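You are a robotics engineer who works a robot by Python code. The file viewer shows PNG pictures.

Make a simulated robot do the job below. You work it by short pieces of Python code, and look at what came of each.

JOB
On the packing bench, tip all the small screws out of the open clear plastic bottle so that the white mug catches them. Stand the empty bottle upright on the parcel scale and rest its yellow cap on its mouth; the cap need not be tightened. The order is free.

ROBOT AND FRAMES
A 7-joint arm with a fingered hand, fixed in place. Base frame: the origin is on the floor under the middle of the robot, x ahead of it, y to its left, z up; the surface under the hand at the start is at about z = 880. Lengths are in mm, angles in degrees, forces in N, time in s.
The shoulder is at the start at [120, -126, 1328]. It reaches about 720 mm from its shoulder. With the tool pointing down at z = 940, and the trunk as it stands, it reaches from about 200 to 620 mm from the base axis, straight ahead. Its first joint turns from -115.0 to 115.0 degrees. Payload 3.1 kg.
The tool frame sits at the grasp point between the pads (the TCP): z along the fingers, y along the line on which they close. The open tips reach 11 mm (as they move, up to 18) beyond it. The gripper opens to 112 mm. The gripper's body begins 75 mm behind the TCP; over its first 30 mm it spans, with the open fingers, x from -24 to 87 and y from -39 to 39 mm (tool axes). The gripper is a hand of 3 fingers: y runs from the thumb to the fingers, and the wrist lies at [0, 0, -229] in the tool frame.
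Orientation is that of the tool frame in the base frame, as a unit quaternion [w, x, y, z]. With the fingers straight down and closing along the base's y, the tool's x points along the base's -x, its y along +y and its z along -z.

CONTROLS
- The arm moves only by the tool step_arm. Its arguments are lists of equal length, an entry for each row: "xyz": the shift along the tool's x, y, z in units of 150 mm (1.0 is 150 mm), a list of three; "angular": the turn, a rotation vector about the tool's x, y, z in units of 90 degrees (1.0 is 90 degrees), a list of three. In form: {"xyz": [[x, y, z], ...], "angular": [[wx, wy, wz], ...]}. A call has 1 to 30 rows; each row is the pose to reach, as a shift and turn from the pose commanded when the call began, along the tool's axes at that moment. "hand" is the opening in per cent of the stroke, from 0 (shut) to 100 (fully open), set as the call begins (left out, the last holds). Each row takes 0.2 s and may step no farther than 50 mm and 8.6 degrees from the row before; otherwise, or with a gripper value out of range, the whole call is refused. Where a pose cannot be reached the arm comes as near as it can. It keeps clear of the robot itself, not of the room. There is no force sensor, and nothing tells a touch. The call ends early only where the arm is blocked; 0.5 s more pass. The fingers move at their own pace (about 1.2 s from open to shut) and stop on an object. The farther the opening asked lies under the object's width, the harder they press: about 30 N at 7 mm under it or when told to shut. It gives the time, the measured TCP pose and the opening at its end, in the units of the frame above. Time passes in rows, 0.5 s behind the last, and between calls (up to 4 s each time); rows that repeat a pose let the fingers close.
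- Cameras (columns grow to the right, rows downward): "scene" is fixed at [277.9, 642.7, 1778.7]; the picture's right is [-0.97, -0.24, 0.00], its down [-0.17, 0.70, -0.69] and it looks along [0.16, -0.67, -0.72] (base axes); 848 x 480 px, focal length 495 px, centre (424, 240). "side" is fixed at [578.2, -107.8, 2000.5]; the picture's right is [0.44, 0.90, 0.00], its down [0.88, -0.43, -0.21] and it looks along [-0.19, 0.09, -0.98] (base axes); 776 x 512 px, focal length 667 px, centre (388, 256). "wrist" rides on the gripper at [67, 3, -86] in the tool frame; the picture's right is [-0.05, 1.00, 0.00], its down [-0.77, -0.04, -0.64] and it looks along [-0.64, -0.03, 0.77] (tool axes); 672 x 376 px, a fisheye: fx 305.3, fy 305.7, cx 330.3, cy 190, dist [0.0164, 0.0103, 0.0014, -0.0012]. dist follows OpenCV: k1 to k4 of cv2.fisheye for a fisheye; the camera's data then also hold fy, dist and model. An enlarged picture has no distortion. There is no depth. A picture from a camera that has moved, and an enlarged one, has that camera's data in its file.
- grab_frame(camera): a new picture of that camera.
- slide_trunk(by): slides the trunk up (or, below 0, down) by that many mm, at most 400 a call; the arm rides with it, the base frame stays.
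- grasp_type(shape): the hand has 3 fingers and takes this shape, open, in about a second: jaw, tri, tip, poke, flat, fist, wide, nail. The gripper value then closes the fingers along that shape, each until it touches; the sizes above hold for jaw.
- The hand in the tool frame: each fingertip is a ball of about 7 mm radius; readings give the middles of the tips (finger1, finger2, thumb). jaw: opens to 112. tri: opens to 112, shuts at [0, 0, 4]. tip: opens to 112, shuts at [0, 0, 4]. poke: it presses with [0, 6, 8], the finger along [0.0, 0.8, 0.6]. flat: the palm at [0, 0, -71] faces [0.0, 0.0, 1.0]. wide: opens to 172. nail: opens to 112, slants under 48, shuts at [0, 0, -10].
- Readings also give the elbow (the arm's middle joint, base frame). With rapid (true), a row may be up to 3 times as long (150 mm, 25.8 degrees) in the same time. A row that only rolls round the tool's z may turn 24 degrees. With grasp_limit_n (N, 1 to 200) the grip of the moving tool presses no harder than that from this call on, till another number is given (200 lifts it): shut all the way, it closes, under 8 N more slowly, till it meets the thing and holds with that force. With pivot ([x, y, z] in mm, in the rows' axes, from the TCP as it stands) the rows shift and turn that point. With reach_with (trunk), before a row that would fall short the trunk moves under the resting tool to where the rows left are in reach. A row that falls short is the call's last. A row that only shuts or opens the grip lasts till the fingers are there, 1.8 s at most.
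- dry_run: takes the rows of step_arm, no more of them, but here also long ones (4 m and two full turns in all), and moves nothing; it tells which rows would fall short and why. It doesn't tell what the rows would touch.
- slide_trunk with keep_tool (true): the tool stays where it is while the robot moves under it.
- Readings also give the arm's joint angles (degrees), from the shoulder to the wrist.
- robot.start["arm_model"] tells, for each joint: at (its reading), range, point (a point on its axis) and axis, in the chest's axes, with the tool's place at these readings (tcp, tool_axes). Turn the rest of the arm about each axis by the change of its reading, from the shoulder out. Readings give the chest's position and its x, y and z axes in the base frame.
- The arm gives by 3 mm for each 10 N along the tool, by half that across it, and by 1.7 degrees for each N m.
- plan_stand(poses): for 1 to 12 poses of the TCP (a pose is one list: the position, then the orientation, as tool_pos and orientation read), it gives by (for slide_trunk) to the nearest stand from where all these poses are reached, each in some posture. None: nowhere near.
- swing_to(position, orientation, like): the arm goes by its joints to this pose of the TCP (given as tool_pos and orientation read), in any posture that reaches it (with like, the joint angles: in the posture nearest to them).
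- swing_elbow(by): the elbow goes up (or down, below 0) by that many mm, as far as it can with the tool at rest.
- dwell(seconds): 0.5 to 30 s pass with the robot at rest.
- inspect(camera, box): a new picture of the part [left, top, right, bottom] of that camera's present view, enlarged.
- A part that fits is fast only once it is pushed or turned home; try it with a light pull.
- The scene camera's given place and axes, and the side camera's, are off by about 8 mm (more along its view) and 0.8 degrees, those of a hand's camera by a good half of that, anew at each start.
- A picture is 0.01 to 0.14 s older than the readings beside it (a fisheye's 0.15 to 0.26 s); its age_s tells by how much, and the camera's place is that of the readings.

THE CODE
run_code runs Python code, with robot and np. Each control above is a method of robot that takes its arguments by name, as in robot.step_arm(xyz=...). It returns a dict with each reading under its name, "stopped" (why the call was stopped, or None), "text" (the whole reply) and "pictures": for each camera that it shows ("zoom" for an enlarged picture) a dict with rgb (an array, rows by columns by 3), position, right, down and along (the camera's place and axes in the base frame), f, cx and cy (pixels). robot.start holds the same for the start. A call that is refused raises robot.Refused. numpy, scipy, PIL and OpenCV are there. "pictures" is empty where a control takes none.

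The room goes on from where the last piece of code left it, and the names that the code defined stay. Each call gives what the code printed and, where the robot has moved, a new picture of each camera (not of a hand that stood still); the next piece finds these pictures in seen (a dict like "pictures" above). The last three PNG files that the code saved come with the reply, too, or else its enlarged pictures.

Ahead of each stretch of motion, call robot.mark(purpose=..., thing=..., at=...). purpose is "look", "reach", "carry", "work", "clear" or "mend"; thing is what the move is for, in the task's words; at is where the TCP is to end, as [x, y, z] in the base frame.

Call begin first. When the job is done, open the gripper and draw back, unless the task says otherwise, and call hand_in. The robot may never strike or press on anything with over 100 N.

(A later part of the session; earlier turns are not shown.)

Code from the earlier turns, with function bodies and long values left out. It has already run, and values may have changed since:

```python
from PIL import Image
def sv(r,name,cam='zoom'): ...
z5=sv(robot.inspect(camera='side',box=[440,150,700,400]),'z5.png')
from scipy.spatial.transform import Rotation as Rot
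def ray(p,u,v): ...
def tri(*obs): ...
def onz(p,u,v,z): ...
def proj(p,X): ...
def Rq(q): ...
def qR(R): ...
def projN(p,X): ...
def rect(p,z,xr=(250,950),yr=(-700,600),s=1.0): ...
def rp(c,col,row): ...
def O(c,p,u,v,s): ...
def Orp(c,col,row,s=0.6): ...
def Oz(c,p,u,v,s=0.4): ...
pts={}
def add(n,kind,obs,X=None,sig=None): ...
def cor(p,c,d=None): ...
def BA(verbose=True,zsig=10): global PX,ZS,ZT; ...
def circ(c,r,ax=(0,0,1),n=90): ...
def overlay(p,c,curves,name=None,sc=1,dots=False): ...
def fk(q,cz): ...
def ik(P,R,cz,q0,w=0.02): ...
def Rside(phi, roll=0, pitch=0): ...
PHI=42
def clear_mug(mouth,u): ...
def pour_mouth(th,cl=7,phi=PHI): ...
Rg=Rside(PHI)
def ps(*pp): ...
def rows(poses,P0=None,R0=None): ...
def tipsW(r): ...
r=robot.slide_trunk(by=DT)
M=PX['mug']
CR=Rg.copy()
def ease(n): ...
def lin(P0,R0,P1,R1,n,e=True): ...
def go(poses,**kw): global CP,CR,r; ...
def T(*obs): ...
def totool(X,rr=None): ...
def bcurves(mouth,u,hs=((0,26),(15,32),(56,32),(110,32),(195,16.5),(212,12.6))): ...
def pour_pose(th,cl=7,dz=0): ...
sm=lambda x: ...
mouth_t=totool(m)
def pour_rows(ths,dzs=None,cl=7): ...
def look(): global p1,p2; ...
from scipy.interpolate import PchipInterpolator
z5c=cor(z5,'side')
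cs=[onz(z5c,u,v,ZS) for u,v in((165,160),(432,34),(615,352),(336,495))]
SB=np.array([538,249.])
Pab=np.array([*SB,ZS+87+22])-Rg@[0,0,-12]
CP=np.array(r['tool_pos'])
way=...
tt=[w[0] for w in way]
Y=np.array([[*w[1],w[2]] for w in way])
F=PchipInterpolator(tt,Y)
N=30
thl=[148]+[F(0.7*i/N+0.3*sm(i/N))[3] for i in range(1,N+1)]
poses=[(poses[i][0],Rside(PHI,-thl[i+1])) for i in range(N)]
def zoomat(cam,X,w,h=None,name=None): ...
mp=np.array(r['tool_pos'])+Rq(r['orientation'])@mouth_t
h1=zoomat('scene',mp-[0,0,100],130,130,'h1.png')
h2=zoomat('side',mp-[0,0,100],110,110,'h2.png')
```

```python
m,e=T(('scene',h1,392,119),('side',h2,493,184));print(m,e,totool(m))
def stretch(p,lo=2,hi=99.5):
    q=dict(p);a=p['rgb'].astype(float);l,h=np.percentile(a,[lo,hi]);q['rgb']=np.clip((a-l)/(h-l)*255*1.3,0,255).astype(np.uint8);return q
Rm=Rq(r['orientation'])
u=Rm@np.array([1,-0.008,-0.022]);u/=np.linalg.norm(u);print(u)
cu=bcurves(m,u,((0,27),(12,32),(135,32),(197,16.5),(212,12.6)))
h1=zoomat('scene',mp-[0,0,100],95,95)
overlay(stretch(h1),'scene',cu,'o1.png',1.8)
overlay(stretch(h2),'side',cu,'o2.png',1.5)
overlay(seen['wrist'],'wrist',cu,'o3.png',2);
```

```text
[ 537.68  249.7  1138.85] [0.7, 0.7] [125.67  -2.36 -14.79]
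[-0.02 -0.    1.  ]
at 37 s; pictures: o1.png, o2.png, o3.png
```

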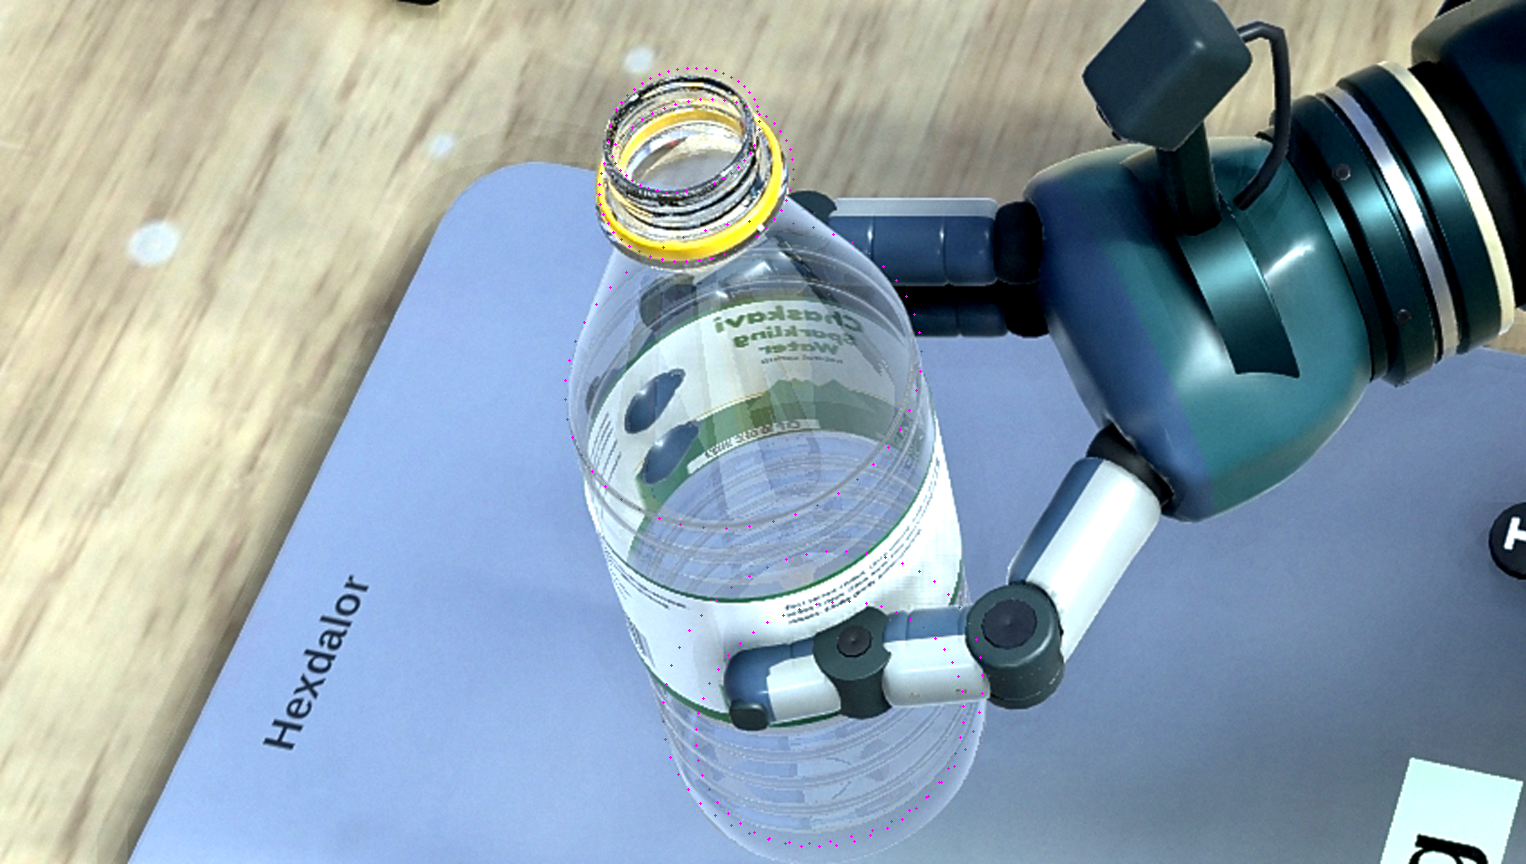

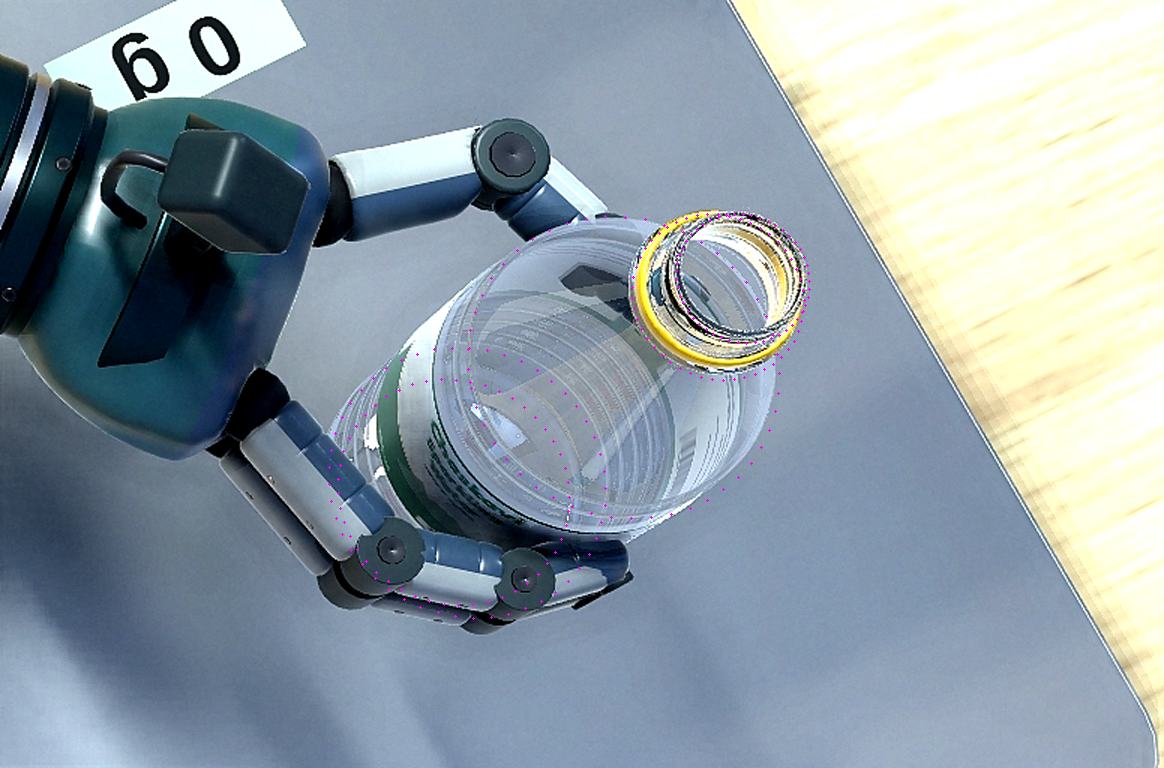

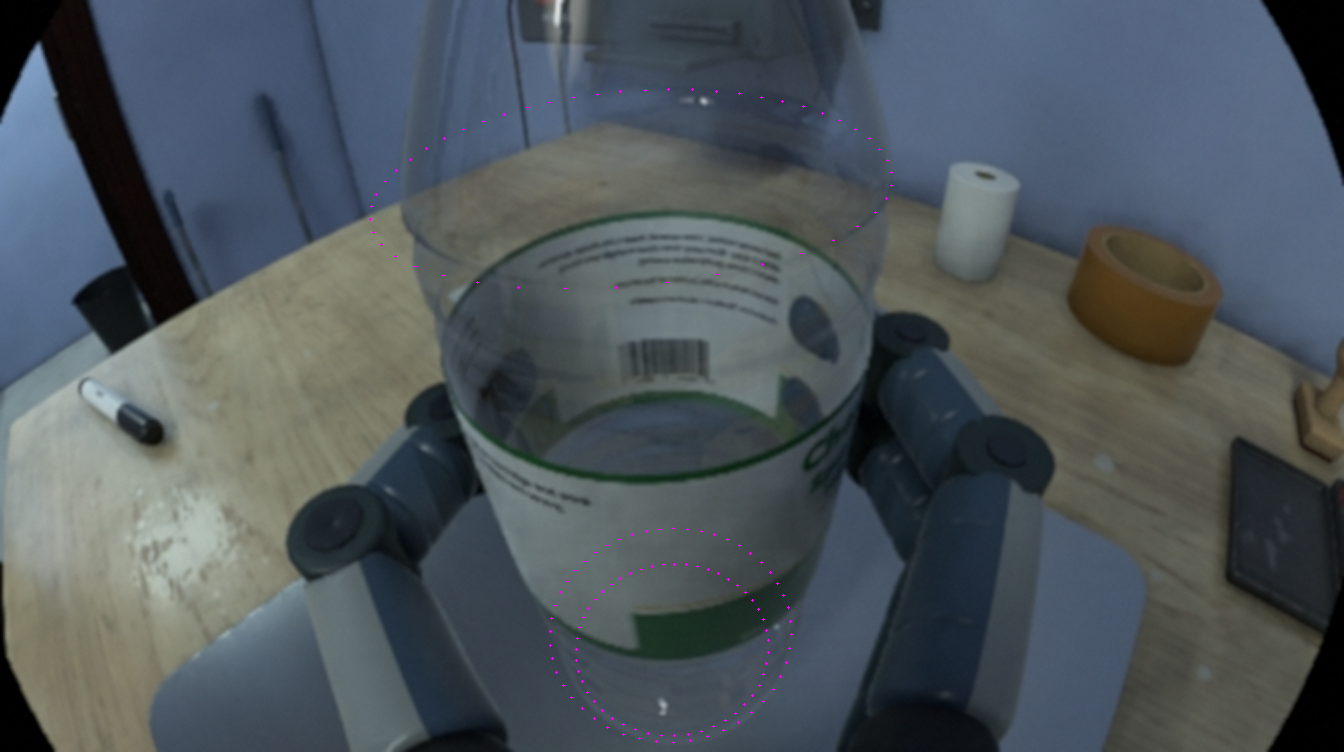

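```python
u=np.array([-0.018,0,1]);u/=np.linalg.norm(u)
dR=Rot.from_rotvec(np.cross(u,[0,0,1])).as_matrix()
Rp=dR@CR;Pp=CP+[0,0,-22.3]
go(lin(CP,CR,Pp,Rp,7))
k1=zoomat('scene',[500,249,960],150,130,'k1.png')
```

```text
t 38.5 stopped None pos [550.7, 258.0, 990.0] err [ 3.78  0.97 -0.2 ] rot [-0.14 -0.22 -0.05] grip 48.5 q [21.7, -61.4, 63.3, 120.4, -2.3, -93.1, 90.3]
at 39 s; pictures: scene, wrist, side, k1.png
```

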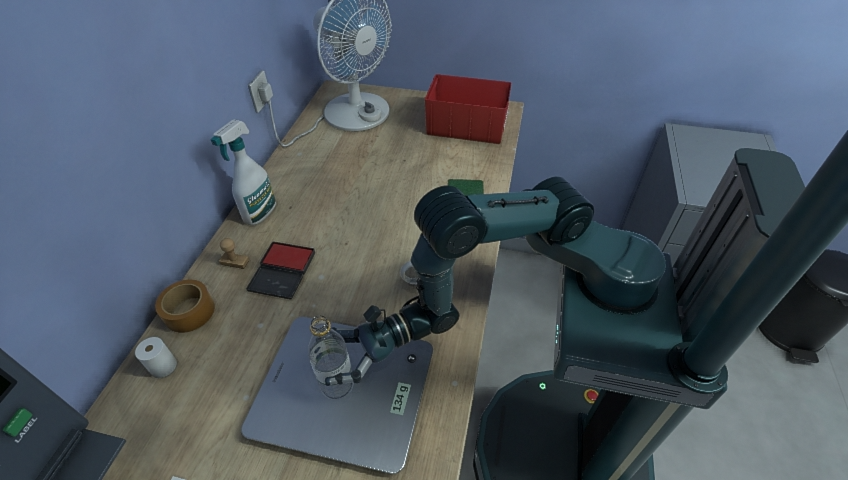

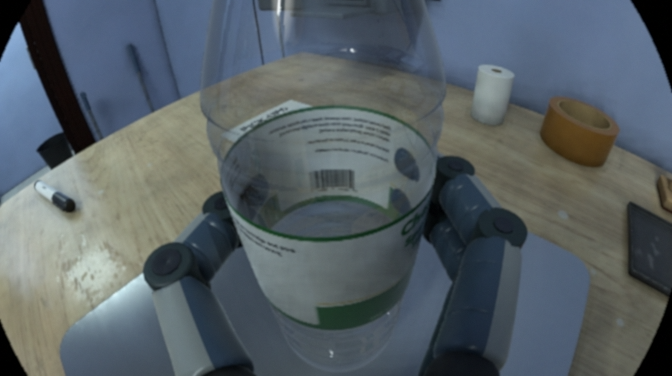

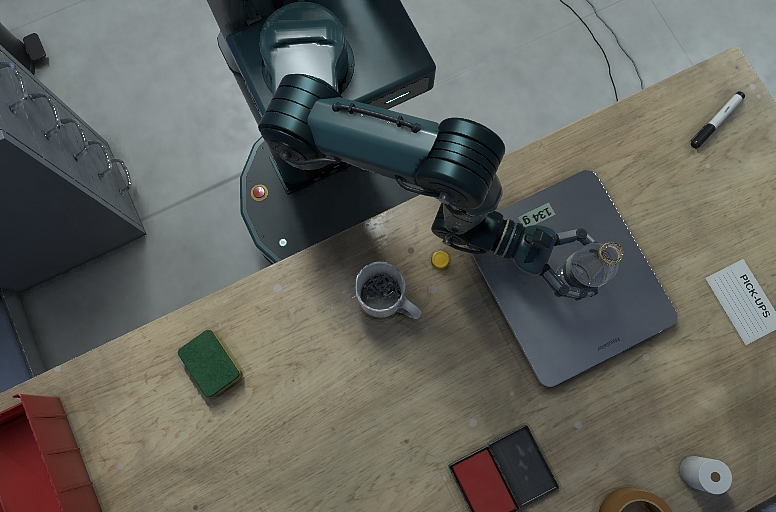

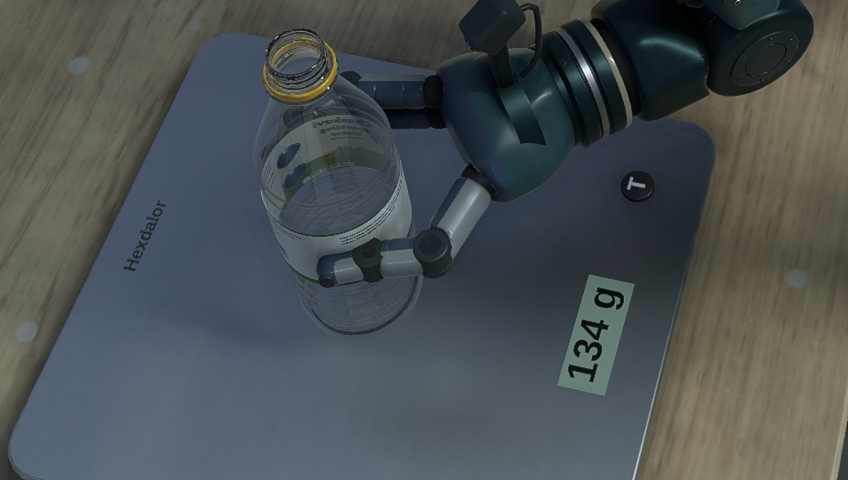

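```python
C=PX['cap'].copy()
def Rpr(pitch,roll): return Rside(PHI,0,pitch)@Rot.from_euler('z',roll,degrees=True).as_matrix()
ROLL=-28
Rc=Rpr(90,ROLL);print(Rc)
CP=np.array(r['tool_pos'])
a=Rg[:,2]
way=[(0,[*CP,0,0]),(0.3,[*(CP-62*a+[0,0,10]),9,0]),(0.62,[458,150,992,50,-12]),(1,[C[0],C[1],940,90,ROLL])]
F=PchipInterpolator([w[0] for w in way],np.array([w[1] for w in way],float))
N=22;poses=[];q=np.array(r['joint angles']);R_start=CR.copy()
for i in range(1,N+1):
    t=i/N;y=F(0.6*t+0.4*sm(t));R=Rpr(y[3],y[4])
    R=Rot.from_rotvec(Rot.from_matrix(dR).as_rotvec()*(1-sm(t/0.3))).as_matrix()@R
    poses.append((y[:3],R));q,e=ik(y[:3],R,1150,q)
    hp=np.array([[10,63,4],[-10,63,4],[0,-64,4],[87,0,-80],[-45,0,-85],[0,0,-71],[0,0,-229]])@R.T+y[:3]
    print(i,y.round(),q.round(),round(e,1),'bottle',np.linalg.norm(hp[:,:2]-[541,250],axis=1).min().round(),'mug',np.linalg.norm(hp-M,axis=1).min().round(),'zmin',hp[:,2].min().round())
def chk(poses):
    pp=[(CP,CR)]+poses
    return max(np.linalg.norm(pp[i+1][0]-pp[i][0]) for i in range(len(poses))),max(np.degrees(Rot.from_matrix(pp[i][1].T@pp[i+1][1]).magnitude()) for i in range(len(poses)))
print(chk(poses));print(robot.dry_run(**rows(poses))['text'])
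```

```text
[[ 0.34  0.94  0.  ]
 [ 0.94 -0.34  0.  ]
 [ 0.    0.   -1.  ]]
1 [546. 255. 992.   0.   0.] [ 22. -62.  64. 121.  -2. -94.  90.] 0.0 bottle 64.0 mug 157.0 zmin 948.0
2 [541. 251. 994.   1.   0.] [ 23. -62.  63. 123.  -2. -94.  90.] 0.0 bottle 62.0 mug 156.0 zmin 950.0
3 [535. 246. 995.   1.   0.] [ 23. -63.  62. 125.  -2. -95.  90.] 0.0 bottle 62.0 mug 154.0 zmin 953.0
4 [528. 240. 997.   2.   0.] [ 24. -64.  60. 128.  -2. -95.  90.] 0.0 bottle 63.0 mug 153.0 zmin 956.0
5 [521. 234. 998.   4.   0.] [ 24. -65.  58. 131.  -2. -95.  90.] 0.0 bottle 65.0 mug 152.0 zmin 960.0
6 [ 514.  227. 1000.    6.    0.] [ 25. -65.  56. 134.  -2. -94.  90.] 0.0 bottle 69.0 mug 152.0 zmin 964.0
7 [ 507.  219. 1000.    8.    0.] [ 26. -65.  54. 138.  -2. -93.  90.] 0.0 bottle 75.0 mug 153.0 zmin 968.0
8 [ 499.  210. 1000.   12.   -0.] [ 26. -65.  50. 141.  -2. -90.  89.] 0.0 bottle 83.0 mug 156.0 zmin 973.0
9 [491. 199. 999.  17.  -2.] [ 26. -64.  44. 146.  -3. -82.  88.] 0.0 bottle 90.0 mug 165.0 zmin 981.0
10 [483. 188. 998.  25.  -4.] [ 29. -68.  36. 147.  -3. -68.  86.] 0.0 bottle 100.0 mug 171.0 zmin 991.0
11 [475. 176. 996.  33.  -6.] [ 31. -69.  27. 147.  -4. -51.  84.] 0.0 bottle 112.0 mug 160.0 zmin 988.0
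12 [467. 164. 995.  41.  -9.] [ 30. -67.  20. 146.  -7. -36.  83.] 0.0 bottle 116.0 mug 152.0 zmin 984.0
13 [460. 152. 992.  49. -12.] [ 30. -66.  16. 144. -11. -22.  84.] 0.0 bottle 115.0 mug 146.0 zmin 981.0
14 [452. 141. 990.  55. -14.] [ 30. -65.  14. 142. -19. -12.  90.] 0.0 bottle 116.0 mug 140.0 zmin 978.0
15 [446. 130. 985.  61. -16.] [ 23. -55.  11. 144. -53.  -6. 119.] 0.1 bottle 117.0 mug 135.0 zmin 973.0
16 [439. 120. 980.  66. -18.] [  11.  -37.    7.  147. -110.   -7.  168.] 0.2 bottle 120.0 mug 130.0 zmin 968.0
17 [433. 110. 973.  71. -20.] [   6.  -26.    9.  147. -122.  -10.  172.] 9.2 bottle 123.0 mug 124.0 zmin 962.0
18 [427. 100. 966.  76. -22.] [ -37.   42.   12.  141. -149.  -21.  172.] 0.3 bottle 126.0 mug 118.0 zmin 957.0
19 [422.  91. 959.  80. -24.] [ -53.   66.   19.  131. -158.  -25.  172.] 6.3 bottle 130.0 mug 112.0 zmin 951.0
20 [417.  83. 952.  84. -25.] [ -54.   68.   21.  129. -162.  -26.  172.] 13.3 bottle 134.0 mug 106.0 zmin 945.0
21 [413.  76. 946.  87. -27.] [ -51.   64.   22.  131. -164.  -25.  172.] 19.6 bottle 138.0 mug 100.0 zmin 940.0
22 [410.  69. 940.  90. -28.] [ -42.   54.   21.  136. -164.  -22.  172.] 26.1 bottle 142.0 mug 94.0 zmin 936.0
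(np.float64(14.501773089317318), np.float64(8.73565030774819))
would fall short: row 19, 20, 21, 22 (row 19: joint 7 at its end (1 is at the shoulder); short by 7.0 mm and 3.0 degrees; another posture of the arm reaches the last pose; with reach_with the robot looks for a place from which the rows are in reach)
fingertips at the last pose, as now bent (base frame): [[440.0, 68.0, 936.0], [433.0, 49.0, 936.0], [378.0, 80.0, 937.0]]
at 39 s; pictures: scene, wrist, side
```

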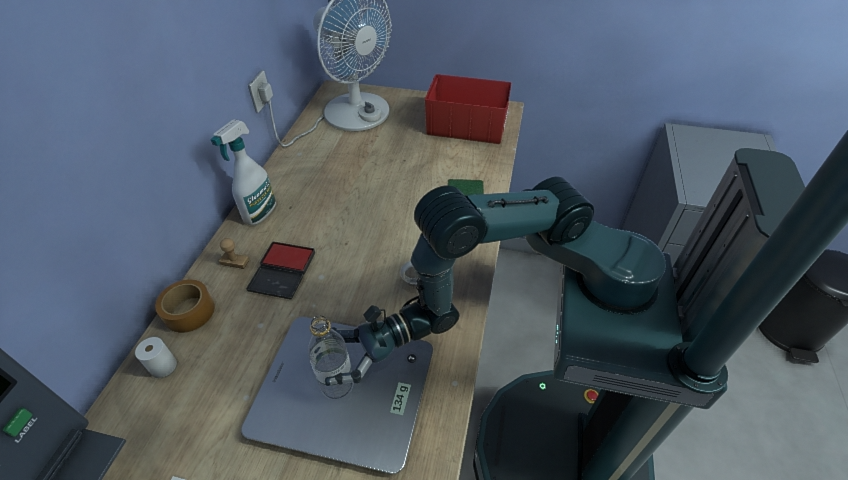

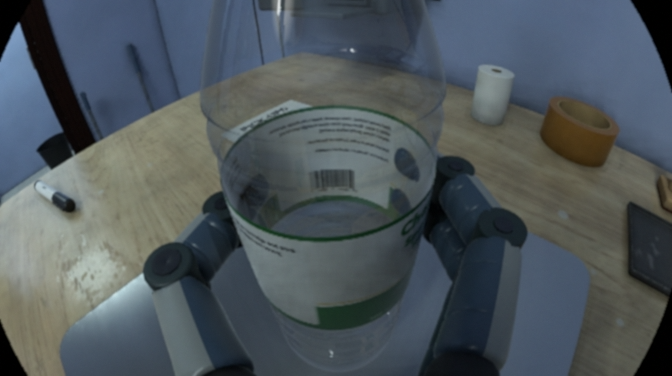

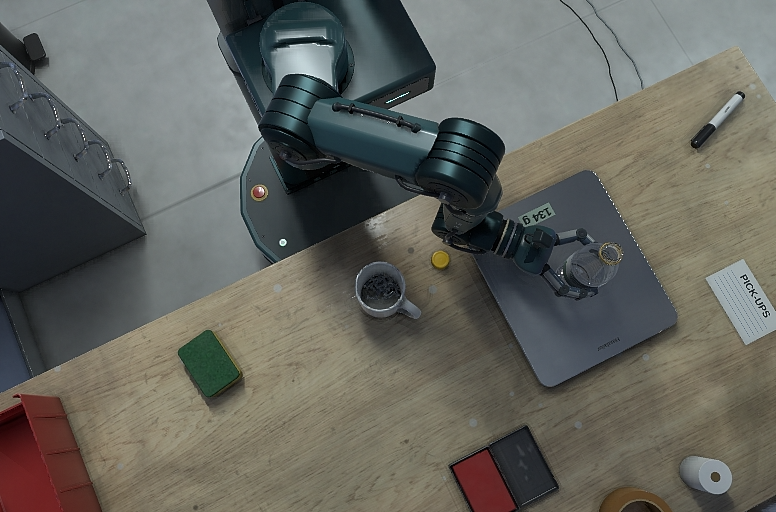

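```python
Pr=CP-68*a+[0,0,10];Rr=Rpr(8,0)
qr,e=ik(Pr,Rr,1150,np.array(r['joint angles']));print(qr.round(),e)
Ph=np.array([C[0],C[1],950])
qh,e=ik(Ph,Rc,1150,np.array([22,-55,25,135,0,20,55.]));print(qh.round(1),e)
for s in np.linspace(0,1,11):
    p,R,J=fk(qr+(qh-qr)*s,1150)
    hp=np.array([[10,63,4],[-10,63,4],[0,-64,4],[87,0,-80],[-45,0,-85],[0,0,-71],[0,60,-35],[0,-60,-35],[0,0,-229]])@R.T+p
    print(round(s,1),p.round(),R[:,2],'bottle',np.linalg.norm(hp[:,:2]-[541,250],axis=1).min().round(),'mug',np.linalg.norm(hp-M,axis=1).min().round(),'zmin',hp[:,2].min().round())
poses=lin(CP,CR,Pr,Rr,6);print(robot.dry_run(**rows(poses))['text'])
```

```text
[ 26. -66.  54. 139.  -2. -95.  90.] 0.003288127063701163
[ 23.4 -52.7  20.2 130.2   0.1  29.6  49.3] 0.003041351143172715
0.0 [ 500.  212. 1000.] [ 0.74  0.66 -0.14] bottle 81.0 mug 152.0 zmin 967.0
0.1 [509. 209. 979.] [ 0.73  0.63 -0.28] bottle 73.0 mug 154.0 zmin 960.0
0.2 [513. 201. 961.] [ 0.7   0.58 -0.41] bottle 68.0 mug 158.0 zmin 951.0
0.3 [514. 191. 946.] [ 0.66  0.52 -0.54] bottle 70.0 mug 163.0 zmin 932.0
0.4 [510. 177. 933.] [ 0.61  0.45 -0.65] bottle 76.0 mug 162.0 zmin 917.0
0.5 [502. 162. 925.] [ 0.53  0.38 -0.75] bottle 76.0 mug 148.0 zmin 907.0
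0.6 [490. 145. 920.] [ 0.45  0.3  -0.84] bottle 81.0 mug 133.0 zmin 902.0
0.7 [475. 126. 920.] [ 0.35  0.22 -0.91] bottle 91.0 mug 118.0 zmin 904.0
0.8 [456. 107. 925.] [ 0.24  0.15 -0.96] bottle 104.0 mug 106.0 zmin 912.0
0.9 [434.  88. 935.] [ 0.12  0.07 -0.99] bottle 121.0 mug 99.0 zmin 926.0
1.0 [410.  69. 950.] [ 0. -0. -1.] bottle 142.0 mug 100.0 zmin 946.0
every row is in reach
fingertips at the last pose, as now bent (base frame): [[522.0, 193.0, 1009.0], [520.0, 192.0, 989.0], [479.0, 238.0, 999.0]]
at 39 s; pictures: scene, wrist, side
```

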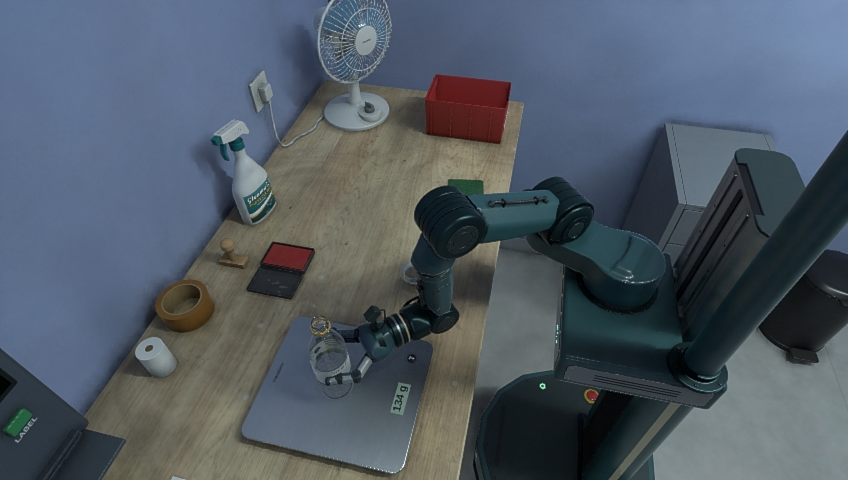

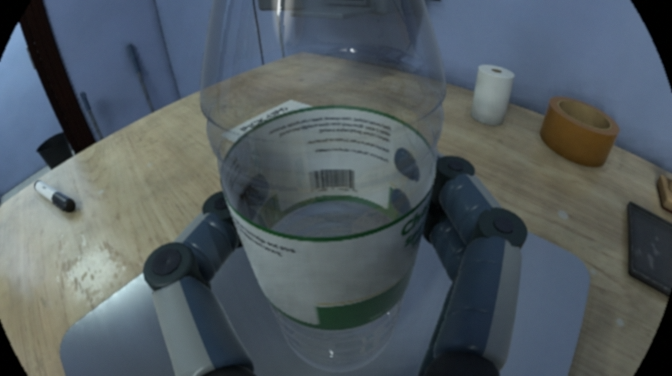

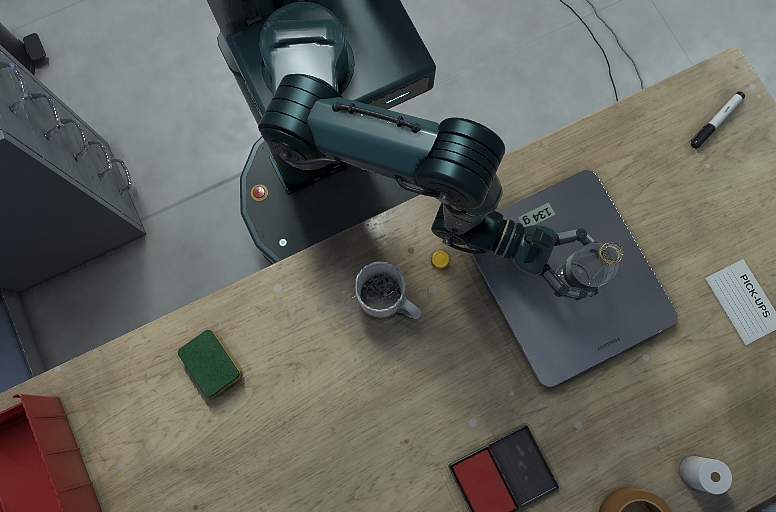

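```python
way=[(0,[*CP,0,0]),(0.5,[*(CP-60*a+[0,0,4]),11,0]),(1,[458,158,985,50,-10])]
F=PchipInterpolator([w[0] for w in way],np.array([w[1] for w in way],float))
N=13;poses=[];q=np.array(r['joint angles'])
HP=np.array([[10,63,4],[-10,63,4],[0,-64,4],[87,0,-80],[-45,0,-85],[0,0,-71],[0,60,-35],[0,-60,-35],[0,0,-229]])
def rep(p,R):
    hp=HP@R.T+p
    return ('bottle',float(np.linalg.norm(hp[:,:2]-[541,250],axis=1).min().round()),'mug',float(np.linalg.norm(hp-M,axis=1).min().round()),'zmin',float(hp[:,2].min().round()))
for i in range(1,N+1):
    t=i/N;y=F(0.6*t+0.4*sm(t));R=Rpr(y[3],y[4])
    R=Rot.from_rotvec(Rot.from_matrix(dR).as_rotvec()*(1-sm(t/0.5))).as_matrix()@R
    poses.append((y[:3],R));q,e=ik(y[:3],R,1150,q)
    print(i,y.round(),q.round(),round(e,1),rep(y[:3],R))
print(chk(poses));print(robot.dry_run(**rows(poses))['text'])
Ph=np.array([C[0],C[1],945])
qh,e=ik(Ph,Rc,1150,np.array([25,-56,22,132,0,28,50.]));print(qh.round(1),e)
for s in np.linspace(0,1,7):
    p,R,J=fk(q+(qh-q)*s,1150);print(round(s,1),p.round(),R[:,2],rep(p,R))
```

```text
1 [546. 255. 991.   0.   0.] [ 22. -62.  64. 121.  -2. -94.  90.] 0.0 ('bottle', 64.0, 'mug', 157.0, 'zmin', 947.0)
2 [541. 250. 992.   1.   0.] [ 23. -62.  63. 123.  -2. -94.  90.] 0.0 ('bottle', 63.0, 'mug', 155.0, 'zmin', 949.0)
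3 [534. 245. 993.   2.   0.] [ 23. -63.  62. 125.  -2. -95.  90.] 0.0 ('bottle', 62.0, 'mug', 153.0, 'zmin', 952.0)
4 [527. 238. 993.   4.   0.] [ 24. -64.  60. 129.  -2. -94.  90.] 0.0 ('bottle', 64.0, 'mug', 152.0, 'zmin', 955.0)
5 [519. 231. 994.   6.   0.] [ 24. -64.  57. 132.  -2. -93.  90.] 0.0 ('bottle', 67.0, 'mug', 152.0, 'zmin', 959.0)
6 [510. 222. 994.   9.   0.] [ 25. -65.  54. 136.  -2. -91.  90.] 0.0 ('bottle', 73.0, 'mug', 153.0, 'zmin', 964.0)
7 [502. 213. 994.  13.  -0.] [ 25. -65.  50. 140.  -2. -88.  89.] 0.0 ('bottle', 80.0, 'mug', 157.0, 'zmin', 969.0)
8 [493. 204. 993.  18.  -1.] [ 25. -64.  45. 144.  -3. -82.  89.] 0.0 ('bottle', 88.0, 'mug', 164.0, 'zmin', 976.0)
9 [485. 194. 992.  24.  -3.] [ 26. -65.  38. 147.  -3. -71.  87.] 0.0 ('bottle', 97.0, 'mug', 176.0, 'zmin', 984.0)
10 [477. 184. 990.  31.  -5.] [ 29. -68.  31. 147.  -3. -57.  86.] 0.0 ('bottle', 106.0, 'mug', 167.0, 'zmin', 984.0)
11 [470. 174. 988.  38.  -7.] [ 29. -67.  25. 147.  -4. -44.  84.] 0.0 ('bottle', 114.0, 'mug', 159.0, 'zmin', 980.0)
12 [463. 165. 987.  44.  -8.] [ 28. -65.  20. 146.  -6. -32.  84.] 0.0 ('bottle', 111.0, 'mug', 154.0, 'zmin', 977.0)
13 [458. 158. 985.  50. -10.] [ 27. -64.  17. 144.  -9. -22.  84.] 0.0 ('bottle', 109.0, 'mug', 151.0, 'zmin', 975.0)
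(np.float64(13.145116738498455), np.float64(7.29126175456477))
every row is in reach
fingertips at the last pose, as now bent (base frame): [[485.0, 146.0, 991.0], [476.0, 134.0, 979.0], [433.0, 179.0, 979.0]]
[ 25.  -54.8  21.7 129.4   0.1  28.9  49.8] 0.000581960226281323
0.0 [458. 158. 985.] [ 0.48  0.43 -0.77] ('bottle', 109.0, 'mug', 151.0, 'zmin', 975.0)
0.2 [457. 141. 971.] [ 0.43  0.34 -0.84] ('bottle', 108.0, 'mug', 137.0, 'zmin', 958.0)
0.3 [453. 124. 960.] [ 0.37  0.26 -0.89] ('bottle', 110.0, 'mug', 124.0, 'zmin', 945.0)
0.5 [446. 108. 952.] [ 0.29  0.18 -0.94] ('bottle', 115.0, 'mug', 114.0, 'zmin', 937.0)
0.7 [436.  94. 946.] [ 0.2   0.11 -0.97] ('bottle', 122.0, 'mug', 105.0, 'zmin', 934.0)
0.8 [424.  81. 944.] [ 0.1   0.05 -0.99] ('bottle', 131.0, 'mug', 100.0, 'zmin', 935.0)
1.0 [410.  69. 945.] [ 0. -0. -1.] ('bottle', 142.0, 'mug', 97.0, 'zmin', 941.0)
at 39 s; pictures: scene, wrist, side
```

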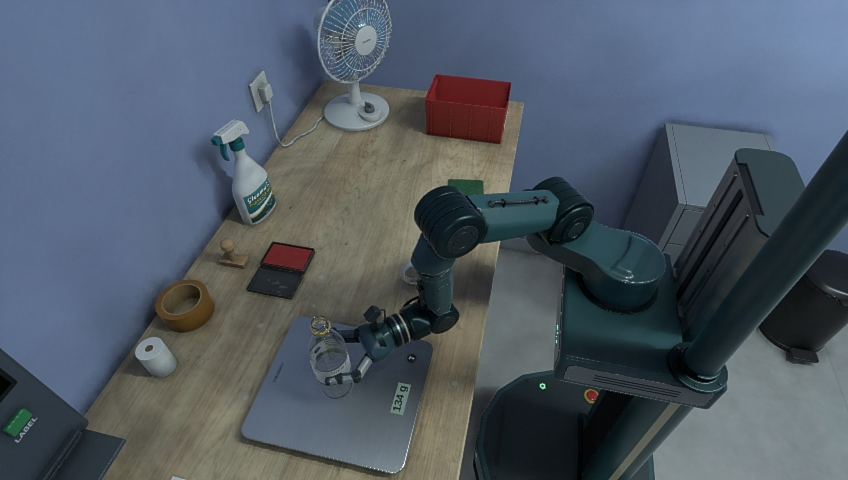

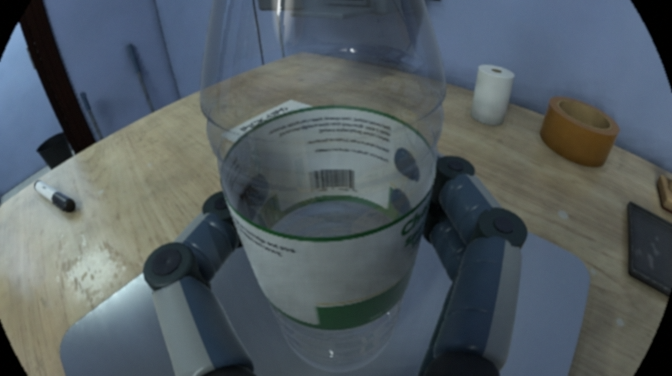

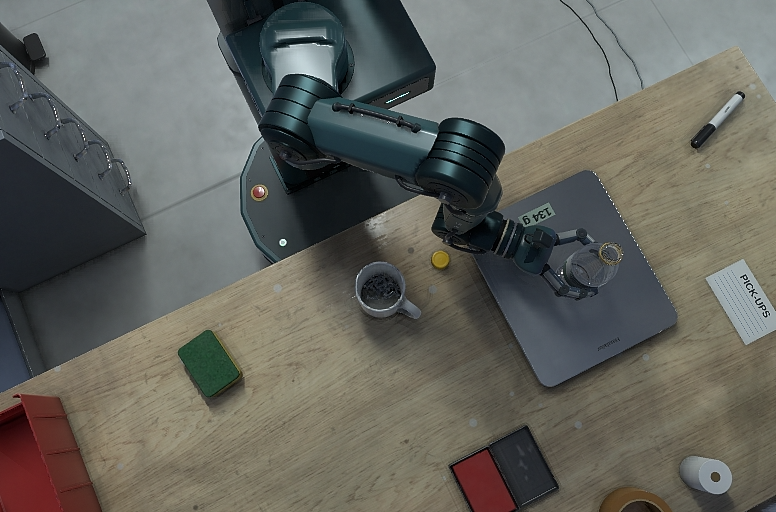

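```python
robot.mark(purpose='clear',thing='empty bottle on the parcel scale',at=[float(v) for v in poses[-1][0]])
go([(CP,CR)],hand=88)
assert r['grip_width']>90
go(poses)
k1=zoomat('scene',[500,249,980],150,130,'k1.png')
k2=zoomat('side',[540,249,1050],90,90,'k2.png')
```

```text
t 40.2 stopped None pos [550.6, 258.4, 990.6] err [-0.1  0.4  0.6] rot [-0.14 -0.22 -0.05] grip 98.2 q [21.8, -61.4, 63.4, 120.3, -2.4, -93.1, 90.3]
t 43.3 stopped None pos [455.7, 158.4, 983.7] err [-2.3  0.4 -1.3] rot [-0.1  -0.21  0.07] grip 98.2 q [40.0, -80.0, 20.6, 136.8, -4.3, -17.6, 82.2]
at 43 s; pictures: scene, wrist, side, k1.png, k2.png
```

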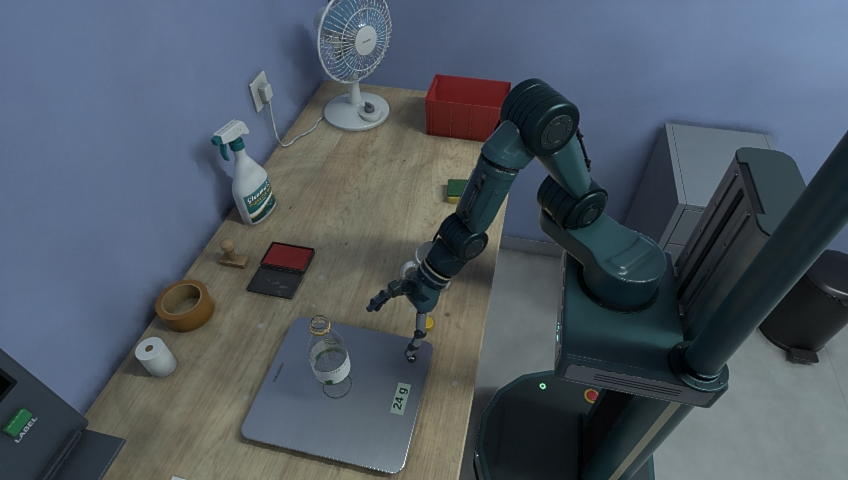

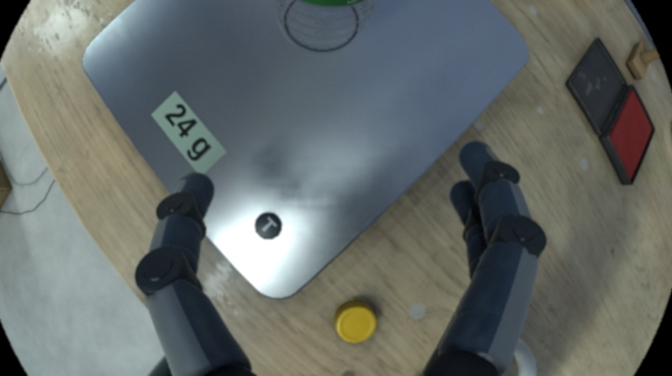

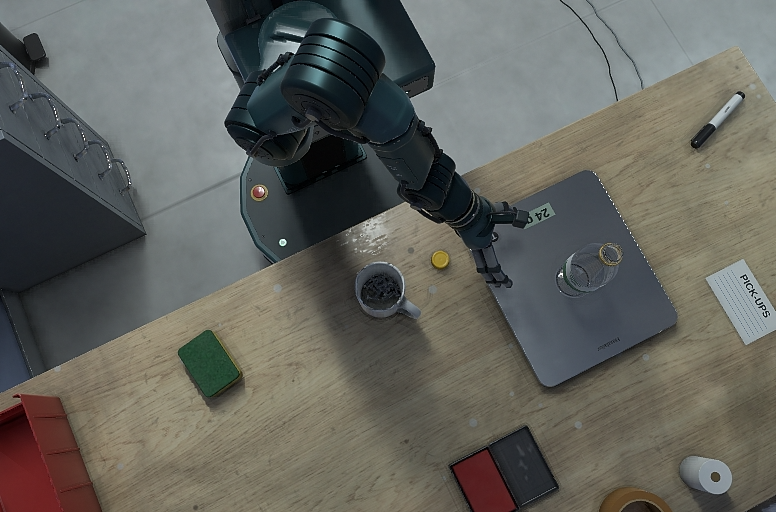

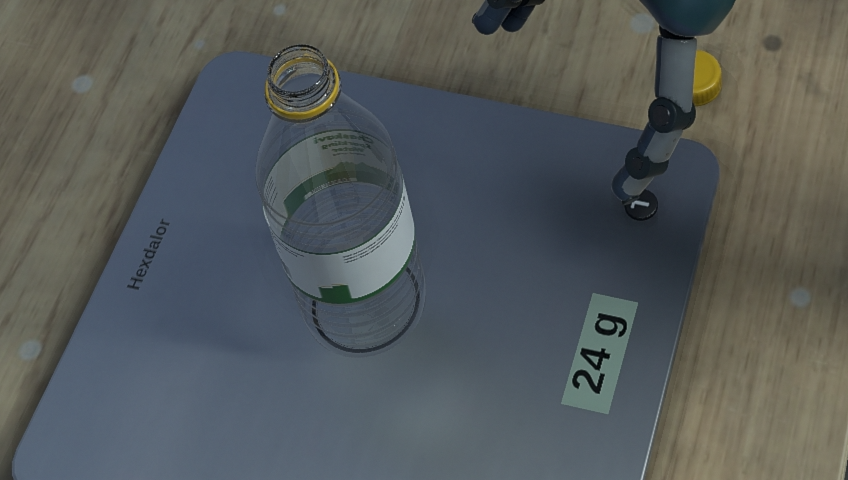

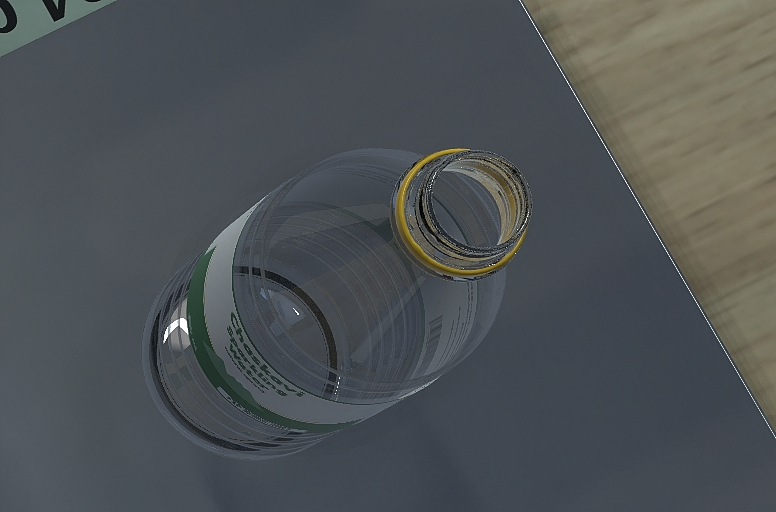

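```python
S3=seen;r3=r
mo,e=T(('scene',k1,298,70),('side',k2,479,204));print('mouth on scale',mo,e)
c1=sv(robot.inspect(camera='wrist',box=[240,195,440,376]),'c1.png')
q=np.array(r['joint angles'])
qh,e=ik(Ph,Rc,1150,np.array([36,-72,24,128,0,28,58.]));print(qh.round(1),e)
for s in np.linspace(0,1,7):
    p,R,J=fk(q+(qh-q)*s,1150);print(round(s,1),p.round(),R[:,2],rep(p,R))
robot.mark(purpose='reach',thing='yellow cap',at=[float(C[0]),float(C[1]),891.])
r=robot.swing_to(position=[float(v) for v in Ph],orientation=qR(Rc),like=[float(v) for v in qh]);print(r['text'])
CP,CR=Ph.copy(),Rc.copy()
c2=zoomat('wrist',C,170,170,'c2.png');print(proj(cor(c1,'wrist'),C),proj(cor(c2,'wrist'),C))
c3=zoomat('scene',C+[0,0,25],90,80,'c3.png')
```

```text
mouth on scale [ 540.56  250.99 1115.7 ] [0.4, 0.4]
[ 35.8 -68.3  25.4 122.5   0.1  32.1  52.5] 0.002574336196603736
0.0 [455. 158. 987.] [ 0.48  0.43 -0.76] ('bottle', 112.0, 'mug', 152.0, 'zmin', 977.0)
0.2 [453. 143. 973.] [ 0.42  0.35 -0.83] ('bottle', 110.0, 'mug', 139.0, 'zmin', 960.0)
0.3 [449. 127. 961.] [ 0.36  0.27 -0.89] ('bottle', 112.0, 'mug', 127.0, 'zmin', 948.0)
0.5 [442. 112. 953.] [ 0.28  0.2  -0.94] ('bottle', 116.0, 'mug', 116.0, 'zmin', 939.0)
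0.7 [433.  97. 947.] [ 0.19  0.13 -0.97] ('bottle', 123.0, 'mug', 108.0, 'zmin', 935.0)
0.8 [422.  83. 944.] [ 0.1   0.06 -0.99] ('bottle', 131.0, 'mug', 101.0, 'zmin', 936.0)
1.0 [410.  69. 945.] [ 0. -0. -1.] ('bottle', 142.0, 'mug', 97.0, 'zmin', 941.0)
t: 44.9
tool_pos: [409.6, 68.9, 945.3]
orientation: [-0.002, 0.82, 0.573, -0.002]
grip_width: 98.2
shape: jaw
fingertips: [[10.2, 56.8, 4.3], [-10.0, 56.1, 4.7], [-0.3, -56.2, 2.4]]
joint angles: [35.8, -68.2, 24.1, 122.7, 0.3, 33.2, 52.3]
elbow: [278.7, -14.6, 1347.2]
trunk travel left (down, up): [-725.0, 265.0]
chest position: [1.2, 1.3, 1144.8]
chest axes: [[1.0, 0.0, -0.0013], [0.0, 1.0, -0.0008], [0.0013, 0.0008, 1.0]]
[370.18 427.11] [339.54 362.92]
at 45 s; pictures: scene, wrist, side, c1.png, c2.png, c3.png
```

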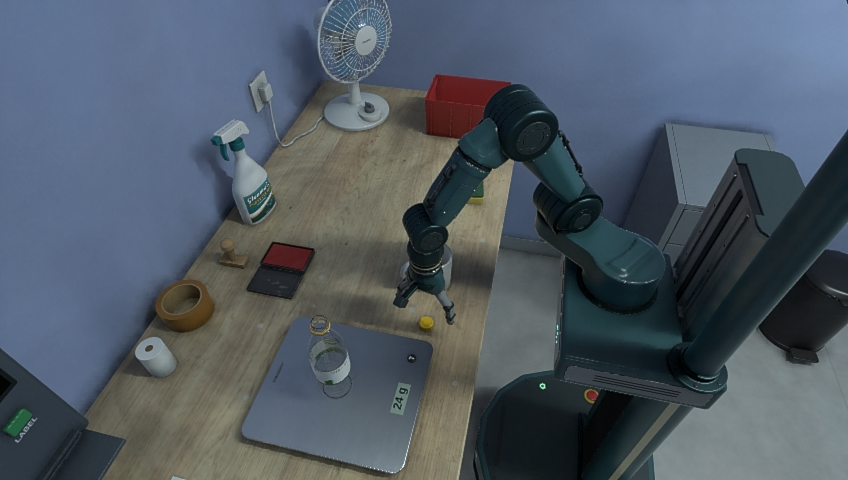

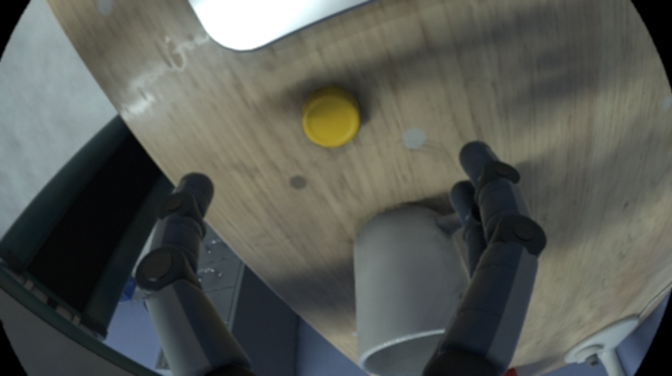

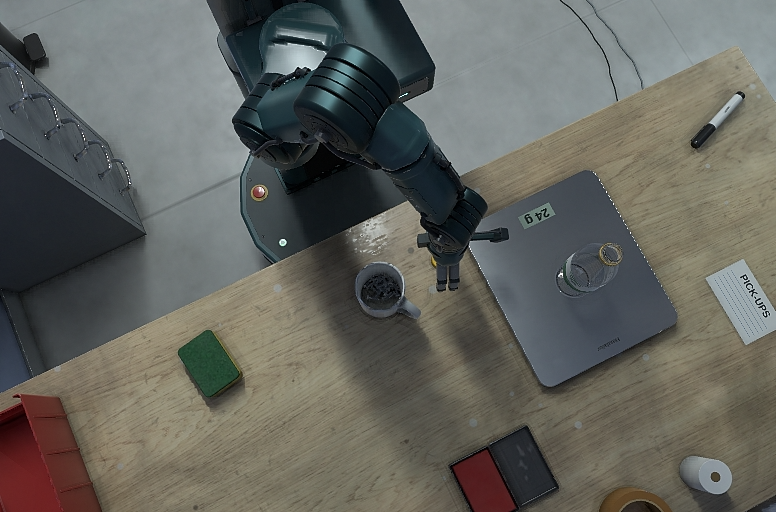

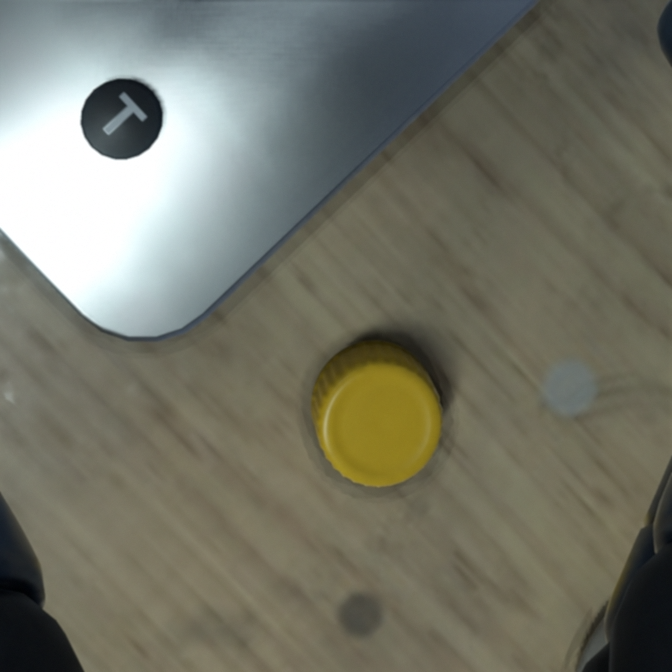

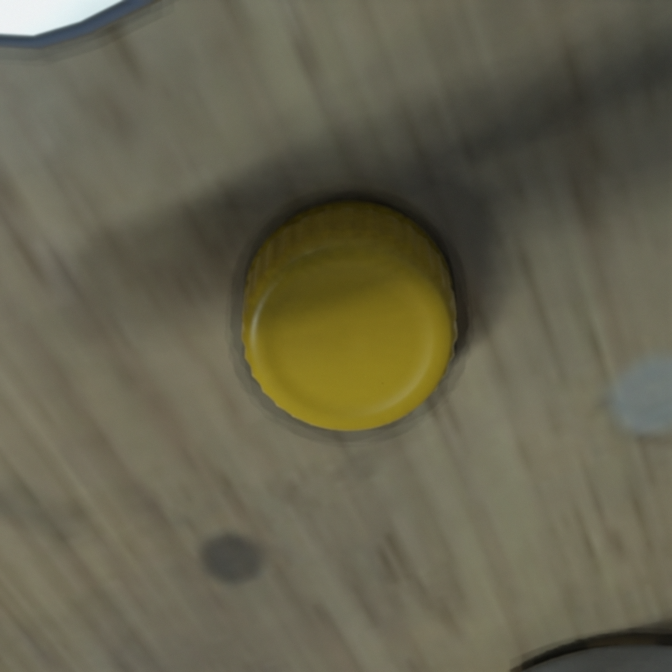

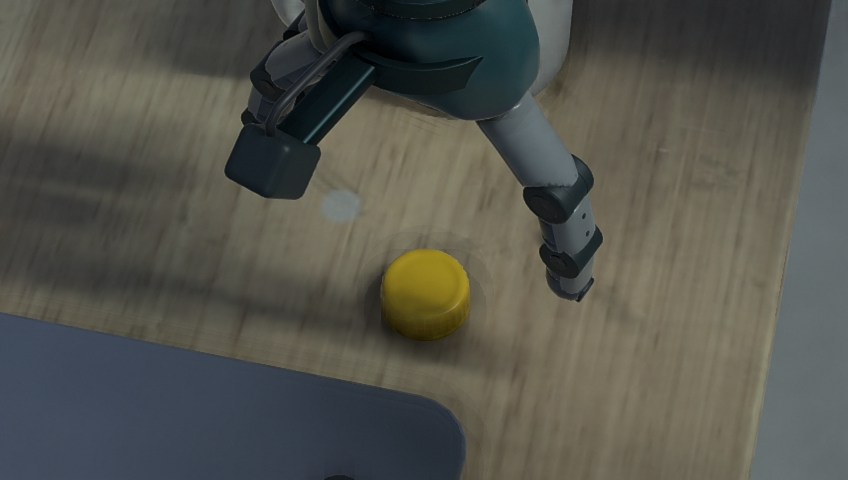

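```python
S4=seen;r4=r
for n,uv in (('T',(122,118)),('D',(570,388)),('B',(361,614)),('cap',(378,423))): pts[n]['obs'].append(Oz('wrist',c1,*uv,1.2))
for n,uv in (('B',(232,558)),('cap',(349,341))): pts[n]['obs'].append(Oz('wrist',c2,*uv,1.2))
pts['D']['obs'].append(O('wrist',S4['wrist'],414,139,1.2))
pts['C']['obs'].append(O('wrist',S4['wrist'],105,5,2))
pts['cap']['obs'].append(Oz('scene',c3,425,283));pts['D']['obs'].append(Oz('scene',c3,341,206))
for n,uv in (('d1',(208,175)),('d2',(152,113)),('d3',(175,91)),('d4',(226,152))): pass
add('thc','k',[Oz('scene',c3,568,279,.6)],tipsW(r)[2],1.)
BA()
C=PX['cap'].copy()
cu=[circ(C,13.5),circ(C-[0,0,2],15.3),circ([C[0],C[1],ZT],15.3)]
overlay(c2,'wrist',cu,'o1.png');overlay(c1,'wrist',cu,'o2.png');overlay(c3,'scene',cu,'o3.png',1.5);
```

```text
A [ 332.48 -202.06  878.6 ] [ 0.2  0.1  0.3 -0.3 -0.1  0.6]
B [373.52  32.21 878.61] [-1.  -0.  -0.3 -0.6  0.3  0.5 -1.8 -0.3  0.1  1.2]
C [328.66 185.34 878.57] [-1.  -0.9 -0.4 -0.6  0.7 -0.8 -0.  -0. ]
D [450.67  35.47 878.52] [-0.4 -0.2  0.1 -0.6 -1.3  0.2  0.6  0.8 -0.6 -0.2]
E [676.73  -4.81 878.59] [0.3 0.  0.  0.6 0.7 0.2]
F [754.36 147.98 878.65] [0.1 0.3 0.9 1.3 0.4 0. ]
G [709.12 302.56 878.54] [-0.  -0.1 -0.3  0.   0.5  0.4]
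H [ 598.25 -464.07  878.59] [ 0.  -0.   0.1 -0.2  0.   0.1]
I [ 295.69 -586.96  878.58] [-0.3 -0.1 -0.1  0.  -0.  -0.2]
J [ 840.04 -207.17  878.57] [0.4 0.1 0.1 0.7]
K [ 906.9  -426.31  878.59] [ 0.3  0.4 -0.1  0.5]
L [663.08  74.42 878.65] [ 0.4  1.4 -0.1  0.4  0.2  0.1]
T [418.59 164.58 903.99] [ 0.  -0.1 -0.4  0.3 -0.5 -0.2 -0.3 -1.4 -0.8 -0.3]
d1 [430.85 219.91 903.3 ] [-0.6  0.2 -0.6  1.1  0.6 -0.7]
d2 [406.17 218.77 903.2 ] [ 0.5  0.   0.2 -0.4 -0.2  0.6]
d3 [406.66 278.9  903.04] [ 0.3 -0.1 -0.3 -0.4  0.3  1. ]
d4 [430.03 278.84 903.42] [ 0.   0.1  0.4 -0.2 -0.6 -0.4]
logo [661.17 249.56 903.25] [-0.1  0.3 -0.4  0.1  0.2  0.2]
cap [411.66  68.98 890.23] [-0.3  1.  -0.2  0.6  0.4  0.4 -1.2  2.2 -0.4  0.1  0.3  0.9 -0.5  0.4]
mug [421.05 -48.35 973.37] [-0.2  0.   0.2 -0.9 -1.4  0.6]
mouth [ 651.27  -94.19 1090.17] [ 0.6 -0.2  0.3 -0.3  0.5 -2.   0.8 -0.5]
f1 [ 300.05 -224.6  1340.37] [ 0.5 -0.7 -0.5  0.6  0.6 -0.5]
f2 [ 319.66 -225.36 1339.81] [ 0.3 -0.6 -0.3  0.7  0.4 -0.4]
th [ 310.04 -350.17 1341.06] [-0.3 -0.5 -0.4 -0.4]
f1b [ 619.2  -207.66 1179.06] [ 0.2 -0.7  0.3 -0.1]
thb [ 534.86 -114.2  1169.49] [ 0.3  0.1 -0.  -0.1]
thc [357.19  88.71 942.79] [ 0.8 -1. ]
{'scene': array([-0.68, -1.94, 11.54, -0.89,  0.35,  0.81]), 'wrist': array([-0.51, -2.33, -3.05,  0.05,  0.2 ,  0.13]), 'side': array([ 0.69,  0.34, -2.67, -0.26, -0.23, -0.1 ])} 878.5876129297976 903.241819205199 sd z 0.8231659598937384 {'mouth': array([0.61, 0.55, 0.7 ]), 'mug': array([0.71, 0.75, 1.38]), 'cap': array([0.62, 0.67, 1.  ])}
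at 45 s; pictures: o1.png, o2.png, o3.png
```

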